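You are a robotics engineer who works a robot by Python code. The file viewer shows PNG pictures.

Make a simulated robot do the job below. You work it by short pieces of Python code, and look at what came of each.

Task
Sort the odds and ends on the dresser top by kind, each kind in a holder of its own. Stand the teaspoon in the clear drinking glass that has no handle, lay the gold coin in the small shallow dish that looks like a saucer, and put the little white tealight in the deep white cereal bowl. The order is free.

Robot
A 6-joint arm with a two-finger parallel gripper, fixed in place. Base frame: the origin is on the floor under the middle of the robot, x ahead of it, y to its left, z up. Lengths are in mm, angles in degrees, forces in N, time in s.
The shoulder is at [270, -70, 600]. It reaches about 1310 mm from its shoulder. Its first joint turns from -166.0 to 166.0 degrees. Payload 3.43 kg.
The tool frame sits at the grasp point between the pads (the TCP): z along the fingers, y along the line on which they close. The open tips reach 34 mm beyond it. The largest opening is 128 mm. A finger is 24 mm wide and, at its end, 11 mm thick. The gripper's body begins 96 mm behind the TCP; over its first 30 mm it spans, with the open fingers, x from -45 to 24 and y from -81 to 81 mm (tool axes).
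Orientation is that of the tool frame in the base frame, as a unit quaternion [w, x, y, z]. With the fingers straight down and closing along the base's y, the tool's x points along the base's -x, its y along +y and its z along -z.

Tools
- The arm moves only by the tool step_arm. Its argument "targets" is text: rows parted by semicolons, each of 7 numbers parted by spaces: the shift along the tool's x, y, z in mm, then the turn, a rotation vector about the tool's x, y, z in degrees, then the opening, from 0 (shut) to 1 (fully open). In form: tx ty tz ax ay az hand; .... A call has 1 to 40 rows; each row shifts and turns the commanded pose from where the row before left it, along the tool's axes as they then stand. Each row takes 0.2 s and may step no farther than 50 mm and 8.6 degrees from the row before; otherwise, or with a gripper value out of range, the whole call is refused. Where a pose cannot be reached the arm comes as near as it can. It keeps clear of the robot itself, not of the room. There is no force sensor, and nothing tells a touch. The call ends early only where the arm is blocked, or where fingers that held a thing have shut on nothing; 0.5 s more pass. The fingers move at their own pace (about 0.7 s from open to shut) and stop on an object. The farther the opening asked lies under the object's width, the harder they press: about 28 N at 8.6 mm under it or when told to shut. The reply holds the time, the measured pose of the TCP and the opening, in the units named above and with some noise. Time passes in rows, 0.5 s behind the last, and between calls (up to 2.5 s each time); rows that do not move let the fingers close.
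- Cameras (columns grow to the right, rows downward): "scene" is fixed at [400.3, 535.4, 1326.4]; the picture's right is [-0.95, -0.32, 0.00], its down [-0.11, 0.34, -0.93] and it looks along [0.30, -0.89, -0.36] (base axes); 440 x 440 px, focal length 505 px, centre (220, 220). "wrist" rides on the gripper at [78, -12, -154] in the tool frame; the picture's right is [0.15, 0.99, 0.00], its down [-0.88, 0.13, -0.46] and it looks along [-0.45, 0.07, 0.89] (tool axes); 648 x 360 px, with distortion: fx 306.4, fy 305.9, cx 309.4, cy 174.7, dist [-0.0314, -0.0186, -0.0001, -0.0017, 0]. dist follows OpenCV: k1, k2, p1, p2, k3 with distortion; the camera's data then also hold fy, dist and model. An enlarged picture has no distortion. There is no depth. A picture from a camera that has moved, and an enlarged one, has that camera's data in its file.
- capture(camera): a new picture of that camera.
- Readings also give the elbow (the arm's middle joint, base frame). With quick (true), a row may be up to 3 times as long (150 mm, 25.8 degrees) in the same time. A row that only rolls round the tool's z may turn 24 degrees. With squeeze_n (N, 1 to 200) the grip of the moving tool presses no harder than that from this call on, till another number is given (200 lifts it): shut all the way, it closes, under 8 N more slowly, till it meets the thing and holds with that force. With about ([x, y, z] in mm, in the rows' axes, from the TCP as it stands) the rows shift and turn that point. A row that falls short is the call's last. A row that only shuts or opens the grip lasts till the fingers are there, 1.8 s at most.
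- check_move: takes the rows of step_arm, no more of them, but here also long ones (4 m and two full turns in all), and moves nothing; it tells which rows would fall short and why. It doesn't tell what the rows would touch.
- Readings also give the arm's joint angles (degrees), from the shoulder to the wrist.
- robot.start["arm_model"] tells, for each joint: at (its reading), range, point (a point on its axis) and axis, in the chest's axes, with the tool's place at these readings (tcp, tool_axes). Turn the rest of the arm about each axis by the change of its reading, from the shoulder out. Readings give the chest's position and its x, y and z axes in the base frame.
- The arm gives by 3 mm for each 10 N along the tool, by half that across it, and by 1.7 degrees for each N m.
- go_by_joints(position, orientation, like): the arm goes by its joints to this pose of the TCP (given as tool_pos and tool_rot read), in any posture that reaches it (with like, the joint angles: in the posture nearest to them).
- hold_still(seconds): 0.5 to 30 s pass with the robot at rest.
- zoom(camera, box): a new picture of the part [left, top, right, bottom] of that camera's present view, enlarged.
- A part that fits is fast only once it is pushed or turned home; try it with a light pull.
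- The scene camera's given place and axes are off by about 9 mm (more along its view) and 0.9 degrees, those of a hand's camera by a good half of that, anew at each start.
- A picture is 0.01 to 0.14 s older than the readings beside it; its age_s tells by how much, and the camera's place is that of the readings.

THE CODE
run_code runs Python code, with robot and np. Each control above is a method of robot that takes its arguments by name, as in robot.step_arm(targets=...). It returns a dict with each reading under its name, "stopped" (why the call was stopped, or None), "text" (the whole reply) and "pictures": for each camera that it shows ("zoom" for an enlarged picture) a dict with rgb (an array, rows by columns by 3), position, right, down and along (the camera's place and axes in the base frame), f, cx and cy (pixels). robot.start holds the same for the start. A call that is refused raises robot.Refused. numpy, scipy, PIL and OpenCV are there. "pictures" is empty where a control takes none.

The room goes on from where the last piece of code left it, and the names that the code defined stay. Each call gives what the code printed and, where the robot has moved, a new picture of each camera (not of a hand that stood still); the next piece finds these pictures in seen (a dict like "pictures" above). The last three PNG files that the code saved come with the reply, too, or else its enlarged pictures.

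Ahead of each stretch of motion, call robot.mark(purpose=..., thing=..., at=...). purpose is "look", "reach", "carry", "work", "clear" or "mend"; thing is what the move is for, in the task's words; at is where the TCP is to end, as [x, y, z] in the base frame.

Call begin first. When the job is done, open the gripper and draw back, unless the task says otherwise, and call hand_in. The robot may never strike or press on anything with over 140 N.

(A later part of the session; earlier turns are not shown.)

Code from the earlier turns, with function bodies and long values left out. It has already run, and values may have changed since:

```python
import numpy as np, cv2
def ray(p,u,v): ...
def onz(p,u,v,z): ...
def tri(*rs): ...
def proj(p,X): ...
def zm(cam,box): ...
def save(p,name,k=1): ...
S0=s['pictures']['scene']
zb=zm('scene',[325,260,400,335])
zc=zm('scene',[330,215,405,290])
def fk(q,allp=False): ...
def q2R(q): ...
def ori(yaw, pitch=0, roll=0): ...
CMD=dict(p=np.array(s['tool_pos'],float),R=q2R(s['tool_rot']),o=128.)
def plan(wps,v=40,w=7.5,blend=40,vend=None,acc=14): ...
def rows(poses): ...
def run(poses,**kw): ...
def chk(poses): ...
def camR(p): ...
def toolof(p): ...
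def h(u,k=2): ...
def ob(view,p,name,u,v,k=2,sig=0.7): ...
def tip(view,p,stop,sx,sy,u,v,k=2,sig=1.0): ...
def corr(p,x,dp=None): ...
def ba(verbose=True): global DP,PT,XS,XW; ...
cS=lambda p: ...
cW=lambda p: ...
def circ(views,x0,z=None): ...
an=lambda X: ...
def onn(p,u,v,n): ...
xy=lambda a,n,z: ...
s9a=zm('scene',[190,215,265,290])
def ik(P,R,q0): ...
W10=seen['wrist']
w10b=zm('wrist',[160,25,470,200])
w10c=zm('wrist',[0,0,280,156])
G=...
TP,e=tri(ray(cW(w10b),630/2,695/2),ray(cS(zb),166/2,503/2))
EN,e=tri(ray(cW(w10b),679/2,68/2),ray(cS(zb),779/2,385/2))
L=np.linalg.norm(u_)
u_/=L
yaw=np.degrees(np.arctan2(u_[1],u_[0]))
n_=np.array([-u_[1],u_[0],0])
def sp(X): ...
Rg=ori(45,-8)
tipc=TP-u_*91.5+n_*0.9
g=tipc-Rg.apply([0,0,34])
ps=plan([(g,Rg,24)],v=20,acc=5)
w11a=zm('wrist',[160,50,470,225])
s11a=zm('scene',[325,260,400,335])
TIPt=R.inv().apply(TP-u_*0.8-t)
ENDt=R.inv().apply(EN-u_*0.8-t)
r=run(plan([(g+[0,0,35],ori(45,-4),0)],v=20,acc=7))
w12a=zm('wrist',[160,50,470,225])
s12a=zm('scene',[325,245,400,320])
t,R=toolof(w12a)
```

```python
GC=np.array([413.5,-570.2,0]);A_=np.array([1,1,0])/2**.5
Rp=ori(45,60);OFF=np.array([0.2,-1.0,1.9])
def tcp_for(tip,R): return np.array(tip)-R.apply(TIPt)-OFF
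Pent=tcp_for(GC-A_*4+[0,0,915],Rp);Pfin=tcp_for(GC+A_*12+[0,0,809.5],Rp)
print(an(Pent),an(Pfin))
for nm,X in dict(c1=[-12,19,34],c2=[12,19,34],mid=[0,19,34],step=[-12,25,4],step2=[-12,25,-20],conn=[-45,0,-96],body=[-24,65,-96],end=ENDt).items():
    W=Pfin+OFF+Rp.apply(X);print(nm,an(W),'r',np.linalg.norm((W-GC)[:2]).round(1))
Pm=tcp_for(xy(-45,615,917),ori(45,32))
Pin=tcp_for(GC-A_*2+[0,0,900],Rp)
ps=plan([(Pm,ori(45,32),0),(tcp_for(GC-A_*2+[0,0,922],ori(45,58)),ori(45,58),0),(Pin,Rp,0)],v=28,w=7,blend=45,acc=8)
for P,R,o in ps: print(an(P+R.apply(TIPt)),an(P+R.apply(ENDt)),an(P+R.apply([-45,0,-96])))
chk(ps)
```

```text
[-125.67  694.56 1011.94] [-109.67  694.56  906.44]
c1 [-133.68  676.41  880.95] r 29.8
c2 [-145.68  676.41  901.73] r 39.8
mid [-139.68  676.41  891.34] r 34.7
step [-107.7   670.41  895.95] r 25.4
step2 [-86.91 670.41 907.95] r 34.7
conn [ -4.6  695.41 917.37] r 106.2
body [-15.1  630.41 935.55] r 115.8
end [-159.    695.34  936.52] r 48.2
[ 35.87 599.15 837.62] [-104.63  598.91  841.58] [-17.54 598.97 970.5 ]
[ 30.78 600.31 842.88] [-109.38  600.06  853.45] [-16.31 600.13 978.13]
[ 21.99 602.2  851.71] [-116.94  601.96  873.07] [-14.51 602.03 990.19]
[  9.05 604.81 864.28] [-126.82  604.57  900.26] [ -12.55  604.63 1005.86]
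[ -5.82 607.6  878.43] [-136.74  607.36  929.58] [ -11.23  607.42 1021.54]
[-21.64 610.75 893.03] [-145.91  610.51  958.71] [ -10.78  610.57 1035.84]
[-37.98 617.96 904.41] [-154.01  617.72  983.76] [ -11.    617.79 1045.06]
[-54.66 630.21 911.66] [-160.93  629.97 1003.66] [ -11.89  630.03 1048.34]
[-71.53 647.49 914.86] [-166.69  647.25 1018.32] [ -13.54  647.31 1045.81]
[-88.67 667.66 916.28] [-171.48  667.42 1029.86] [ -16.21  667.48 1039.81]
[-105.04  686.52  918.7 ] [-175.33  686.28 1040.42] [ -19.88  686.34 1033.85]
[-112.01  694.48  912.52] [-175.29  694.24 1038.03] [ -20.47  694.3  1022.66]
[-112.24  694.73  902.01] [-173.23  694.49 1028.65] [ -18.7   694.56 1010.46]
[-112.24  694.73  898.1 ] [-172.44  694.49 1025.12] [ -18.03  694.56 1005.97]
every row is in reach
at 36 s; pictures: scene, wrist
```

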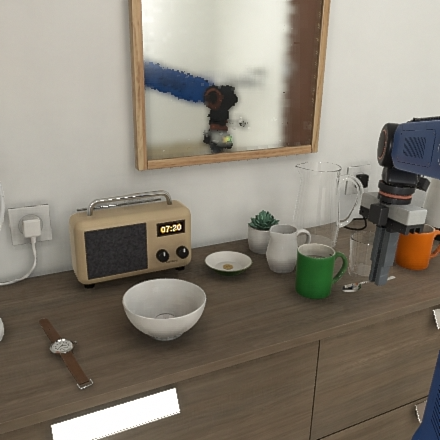

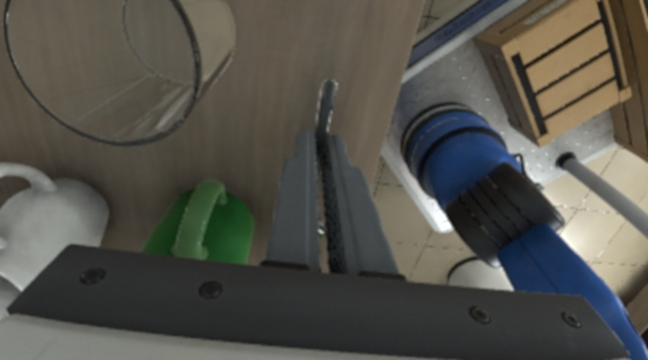

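```python
robot.mark(purpose='carry',thing='teaspoon',at=[float(x) for x in (tcp_for(GC+A_*8+[0,0,809.5],Rp)+OFF).round()])
r=run(ps)
w13a=zm('wrist',[130,60,510,272]);save(w13a,'a.png',2)
s13a=zm('scene',[305,155,435,285]);save(s13a,'b.png',2)
t,R=toolof(w13a);print(t-CMD['p'],proj(cS(s13a),[t+R.apply(TIPt),t+R.apply(ENDt)])*2)
```

```text
14 rows; stopped None pos [405.3, -578.7, 998.8] err [ 1.6 -0.1  1.9] [ 0.   -0.2   0.28] open 6.6 q [51.0, -7.7, 0.0, 108.4, -61.2, 79.3, -83.5]
[ 0.6  -0.72  1.99] [[440.19 531.85]
 [630.24 142.88]]
at 40 s; pictures: scene, wrist, a.png, b.png
```

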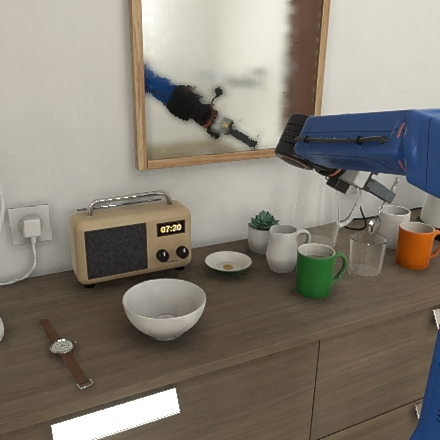

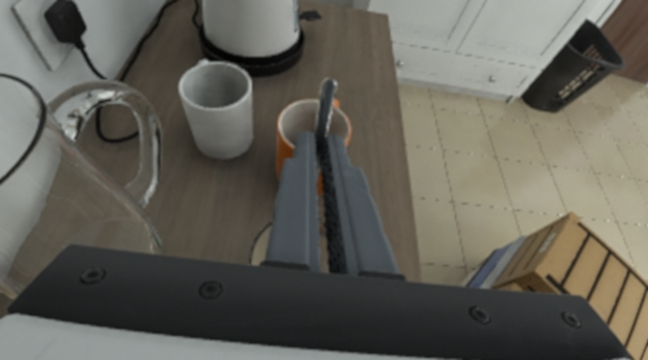

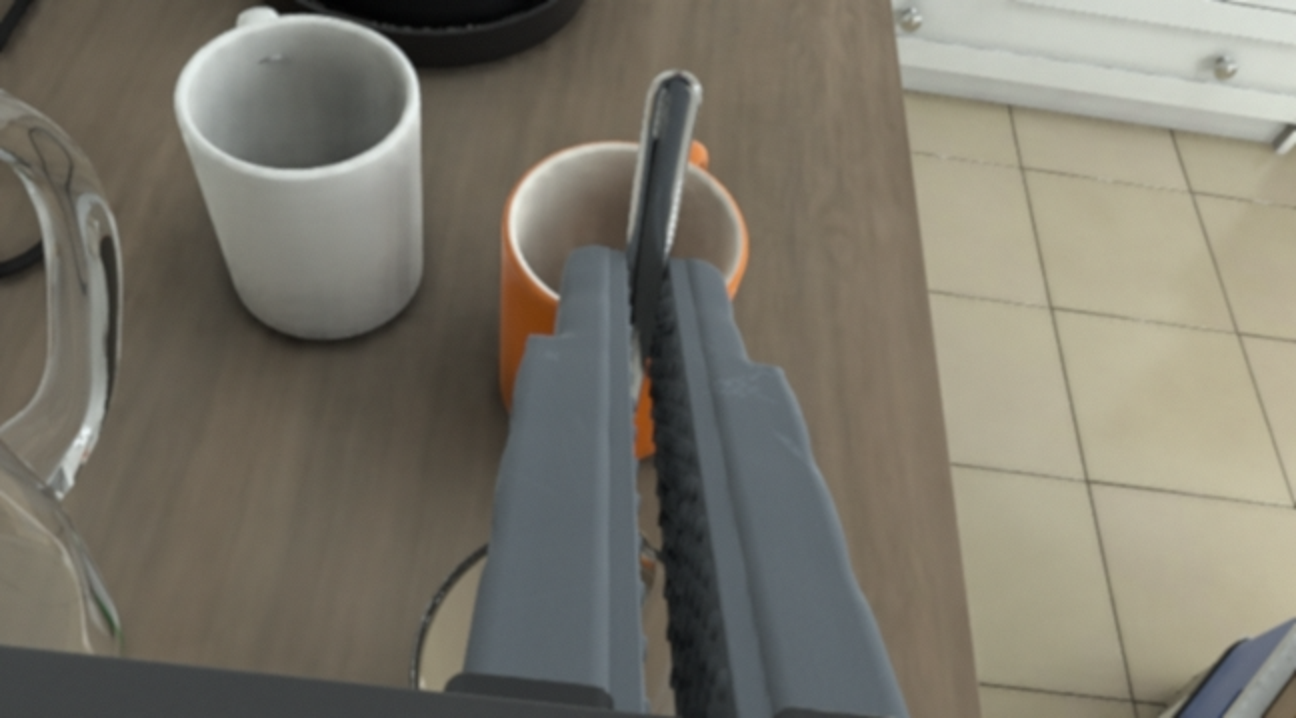

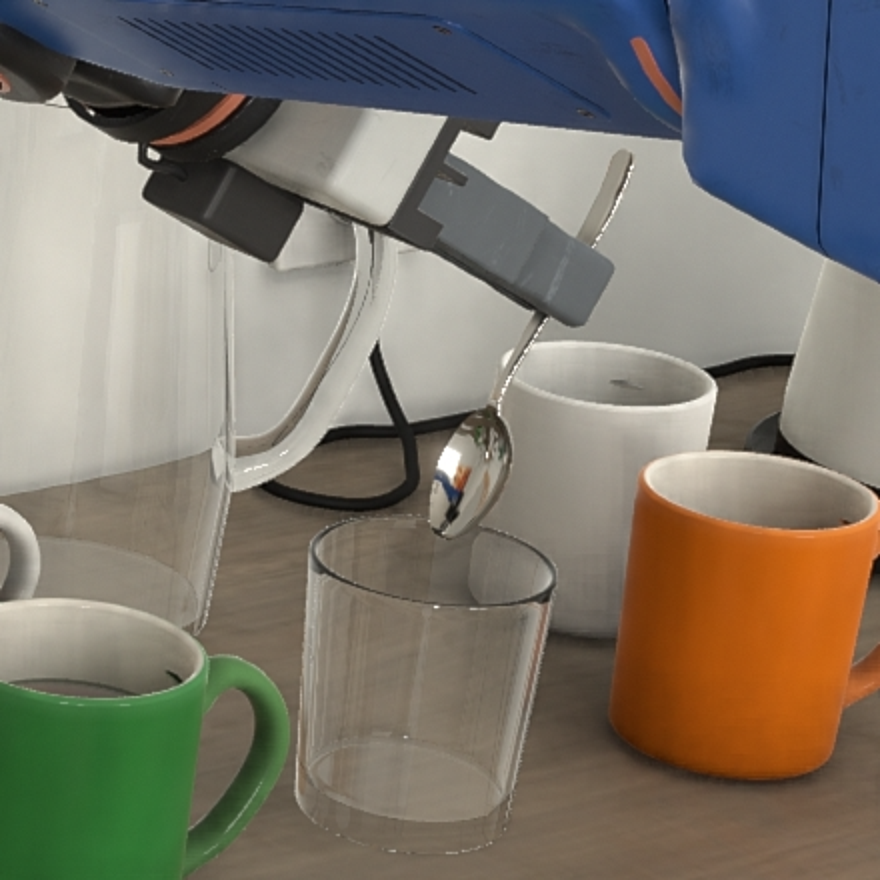

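```python
Pfin=tcp_for(GC+A_*8+[0,0,811],Rp)
r=run(plan([(Pfin,Rp,0)],v=22,acc=5))
s14a=zm('scene',[315,195,405,285]);save(s14a,'b.png',2)
w14a=zm('wrist',[130,60,510,272]);save(w14a,'a.png',2)
t,R=toolof(w14a);print(t-CMD['p'],proj(cS(s14a),[t+R.apply(TIPt),t+R.apply(ENDt),GC+A_*8+[0,0,809.1]])*2)
```

```text
9 rows; stopped None pos [413.2, -573.5, 910.5] err [ 2.4 -2.   2.6] [ 0.   -0.2   0.28] open 6.6 q [49.8, -6.1, 0.0, 117.4, -63.1, 75.3, -73.2]
[-0.68 -1.39  2.45] [[466.4  732.41]
 [732.52 189.66]
 [461.05 742.48]]
at 42 s; pictures: scene, wrist, b.png, a.png
```

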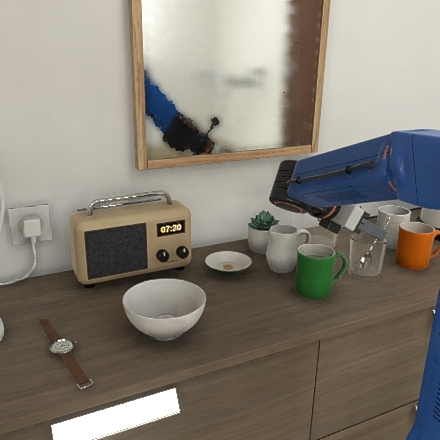

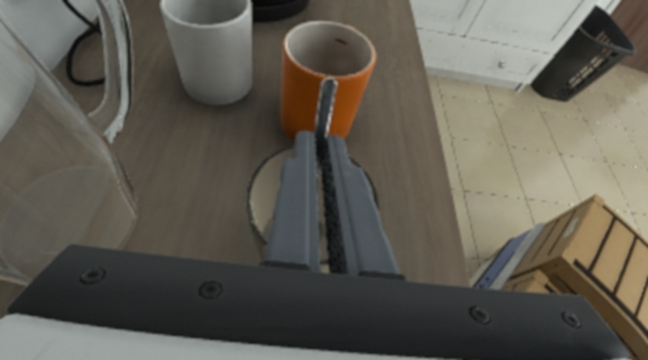

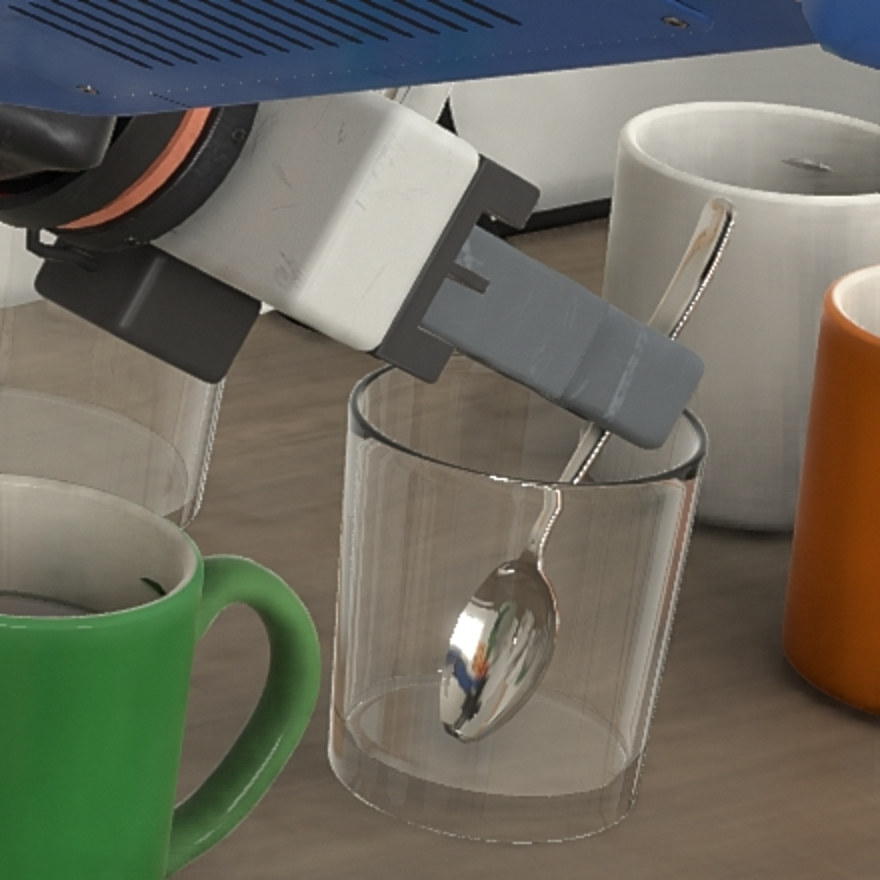

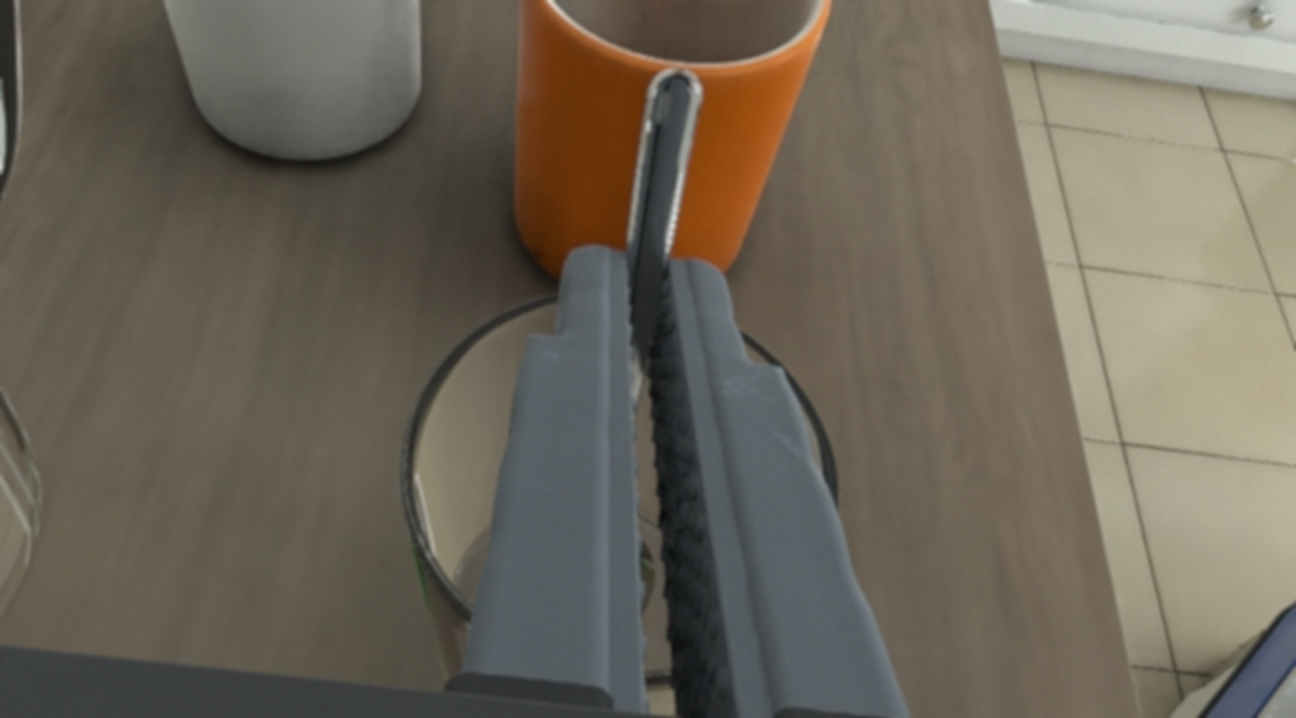

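```python
Pend=Pfin+A_*55+[0,0,105]
robot.mark(purpose='clear',thing='teaspoon',at=[float(x) for x in Pend.round()])
CMD['o']=16
ps=[(Pfin,Rp,16),(Pfin,Rp,16)]+plan([(Pfin+A_*28+[0,0,30],Rp,16),(Pend,ori(45,50),60)],v=28,blend=20,acc=8)
r=run(ps)
s15a=zm('scene',[315,195,405,285]);save(s15a,'a.png',2)
s15b=zm('scene',[110,200,270,360]);save(s15b,'b.png',2)
d=np.abs(robot.capture(camera='scene')['pictures']['scene']['rgb'].astype(int)-S0['rgb'].astype(int)).max(2)
save(np.clip(d*4,0,255).astype(np.uint8),'c.png',2)
```

```text
10 rows; stopped None pos [450.2, -533.5, 1015.0] err [ 0.6 -0.9  2.1] [-0.23 -0.02 -0.12] open 60.8 q [46.0, -8.2, 0.0, 102.6, -50.2, 86.2, -86.9]
at 45 s; pictures: scene, wrist, a.png, b.png, c.png
```

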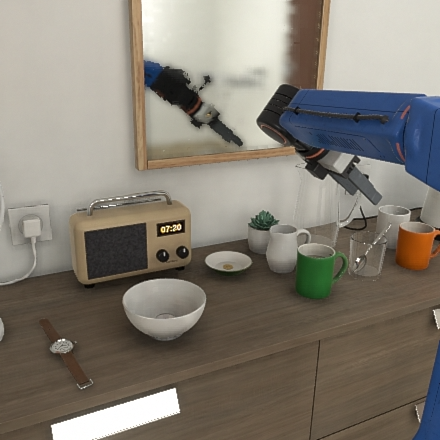

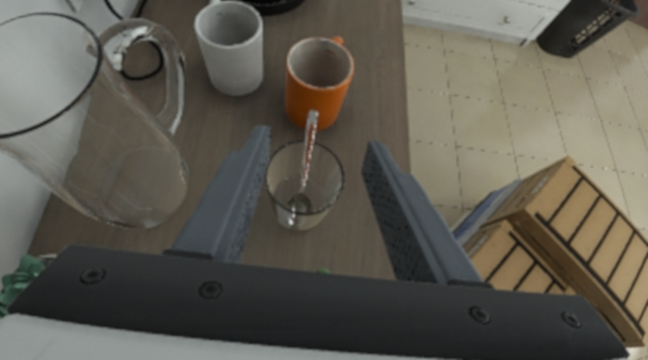

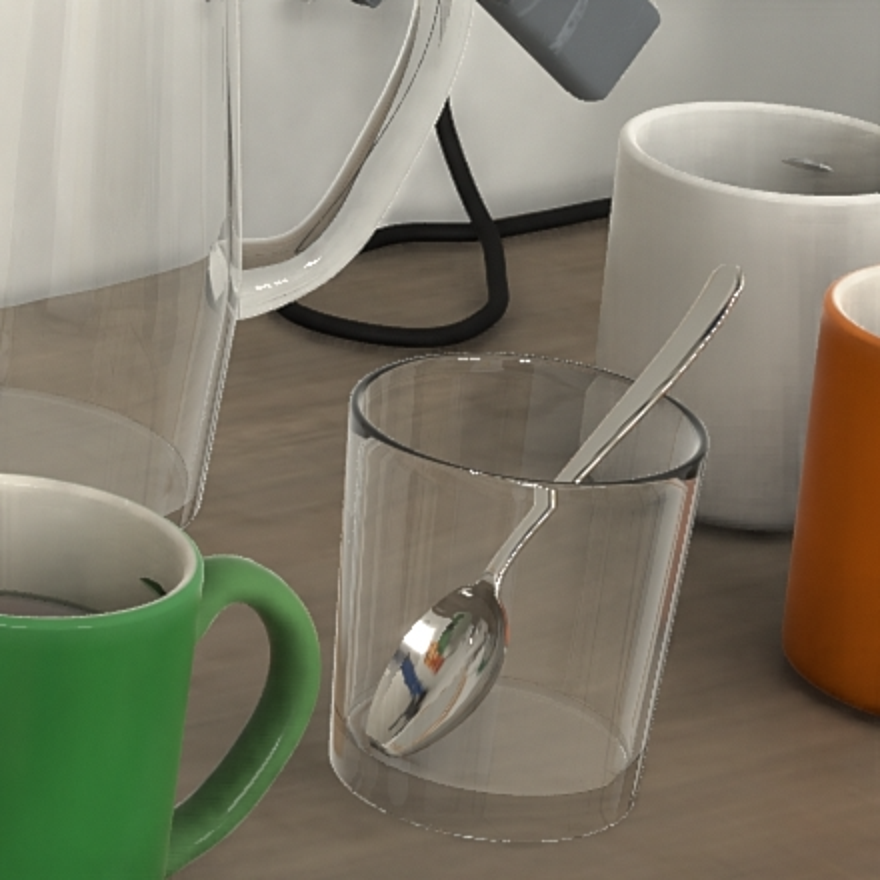

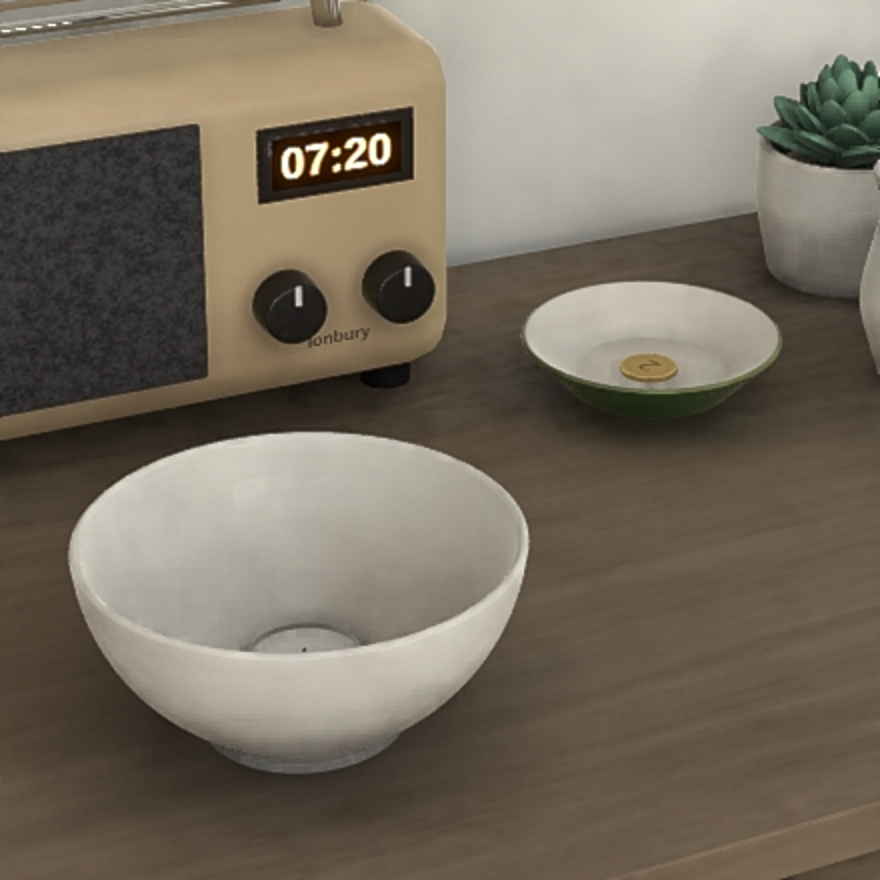

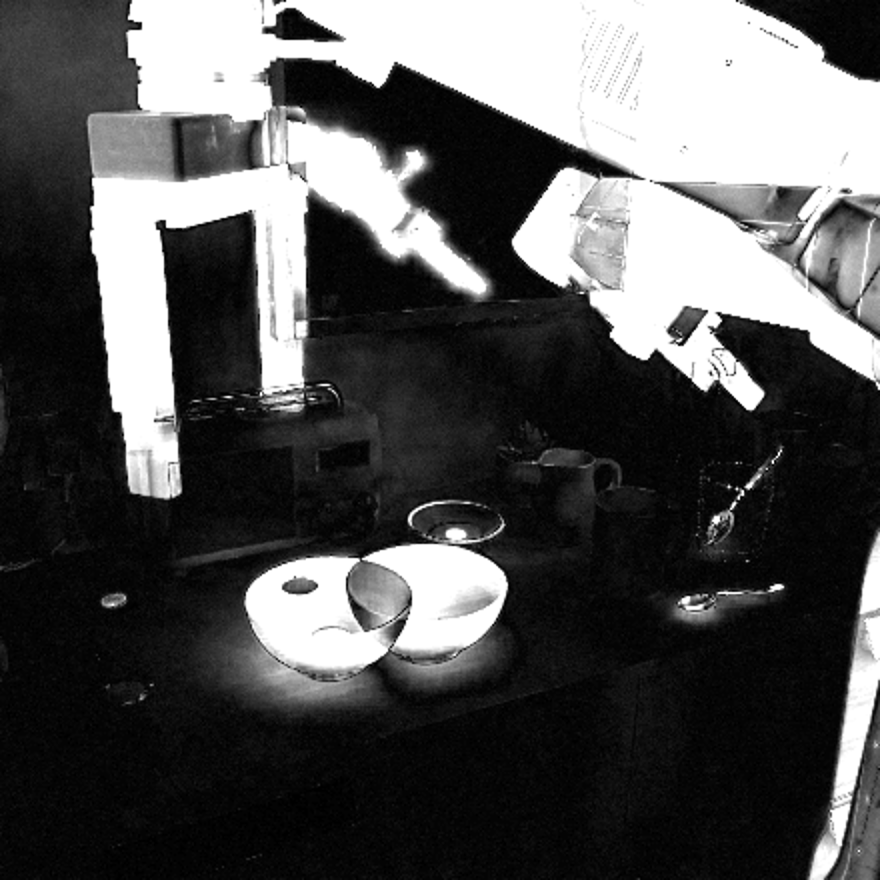

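```python
print('saucer now',circ([(cS(s15b),[(520,336),(783,340),(650,281),(650,397)],2)],[720,-490,55],822),'before',circ([(cS(s9a),[(163,535),(719,543),(440,658),(300,430)],2)],[720,-490,55],822))
s16=zm('scene',[315,195,405,285]);print(np.percentile(np.abs(s16['rgb'].astype(int)-s15a['rgb'].astype(int)),[50,99,99.9]));save(s16,'a.png')
```

```text
saucer now (array([ 715.37, -480.04,   56.22]), np.float64(1.0)) before (array([ 718.7 , -483.38,   55.49]), np.float64(0.6))
[1. 3. 3.]
at 45 s; pictures: a.png
```

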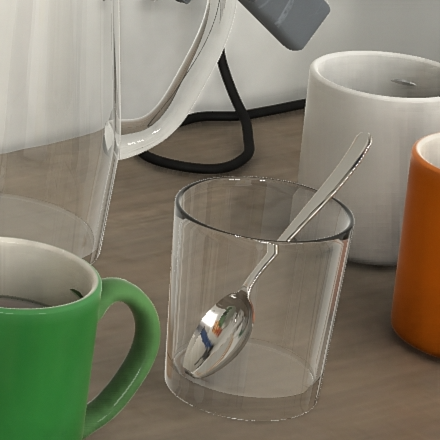

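Request:
hand_in()

```text
Handed in.
```

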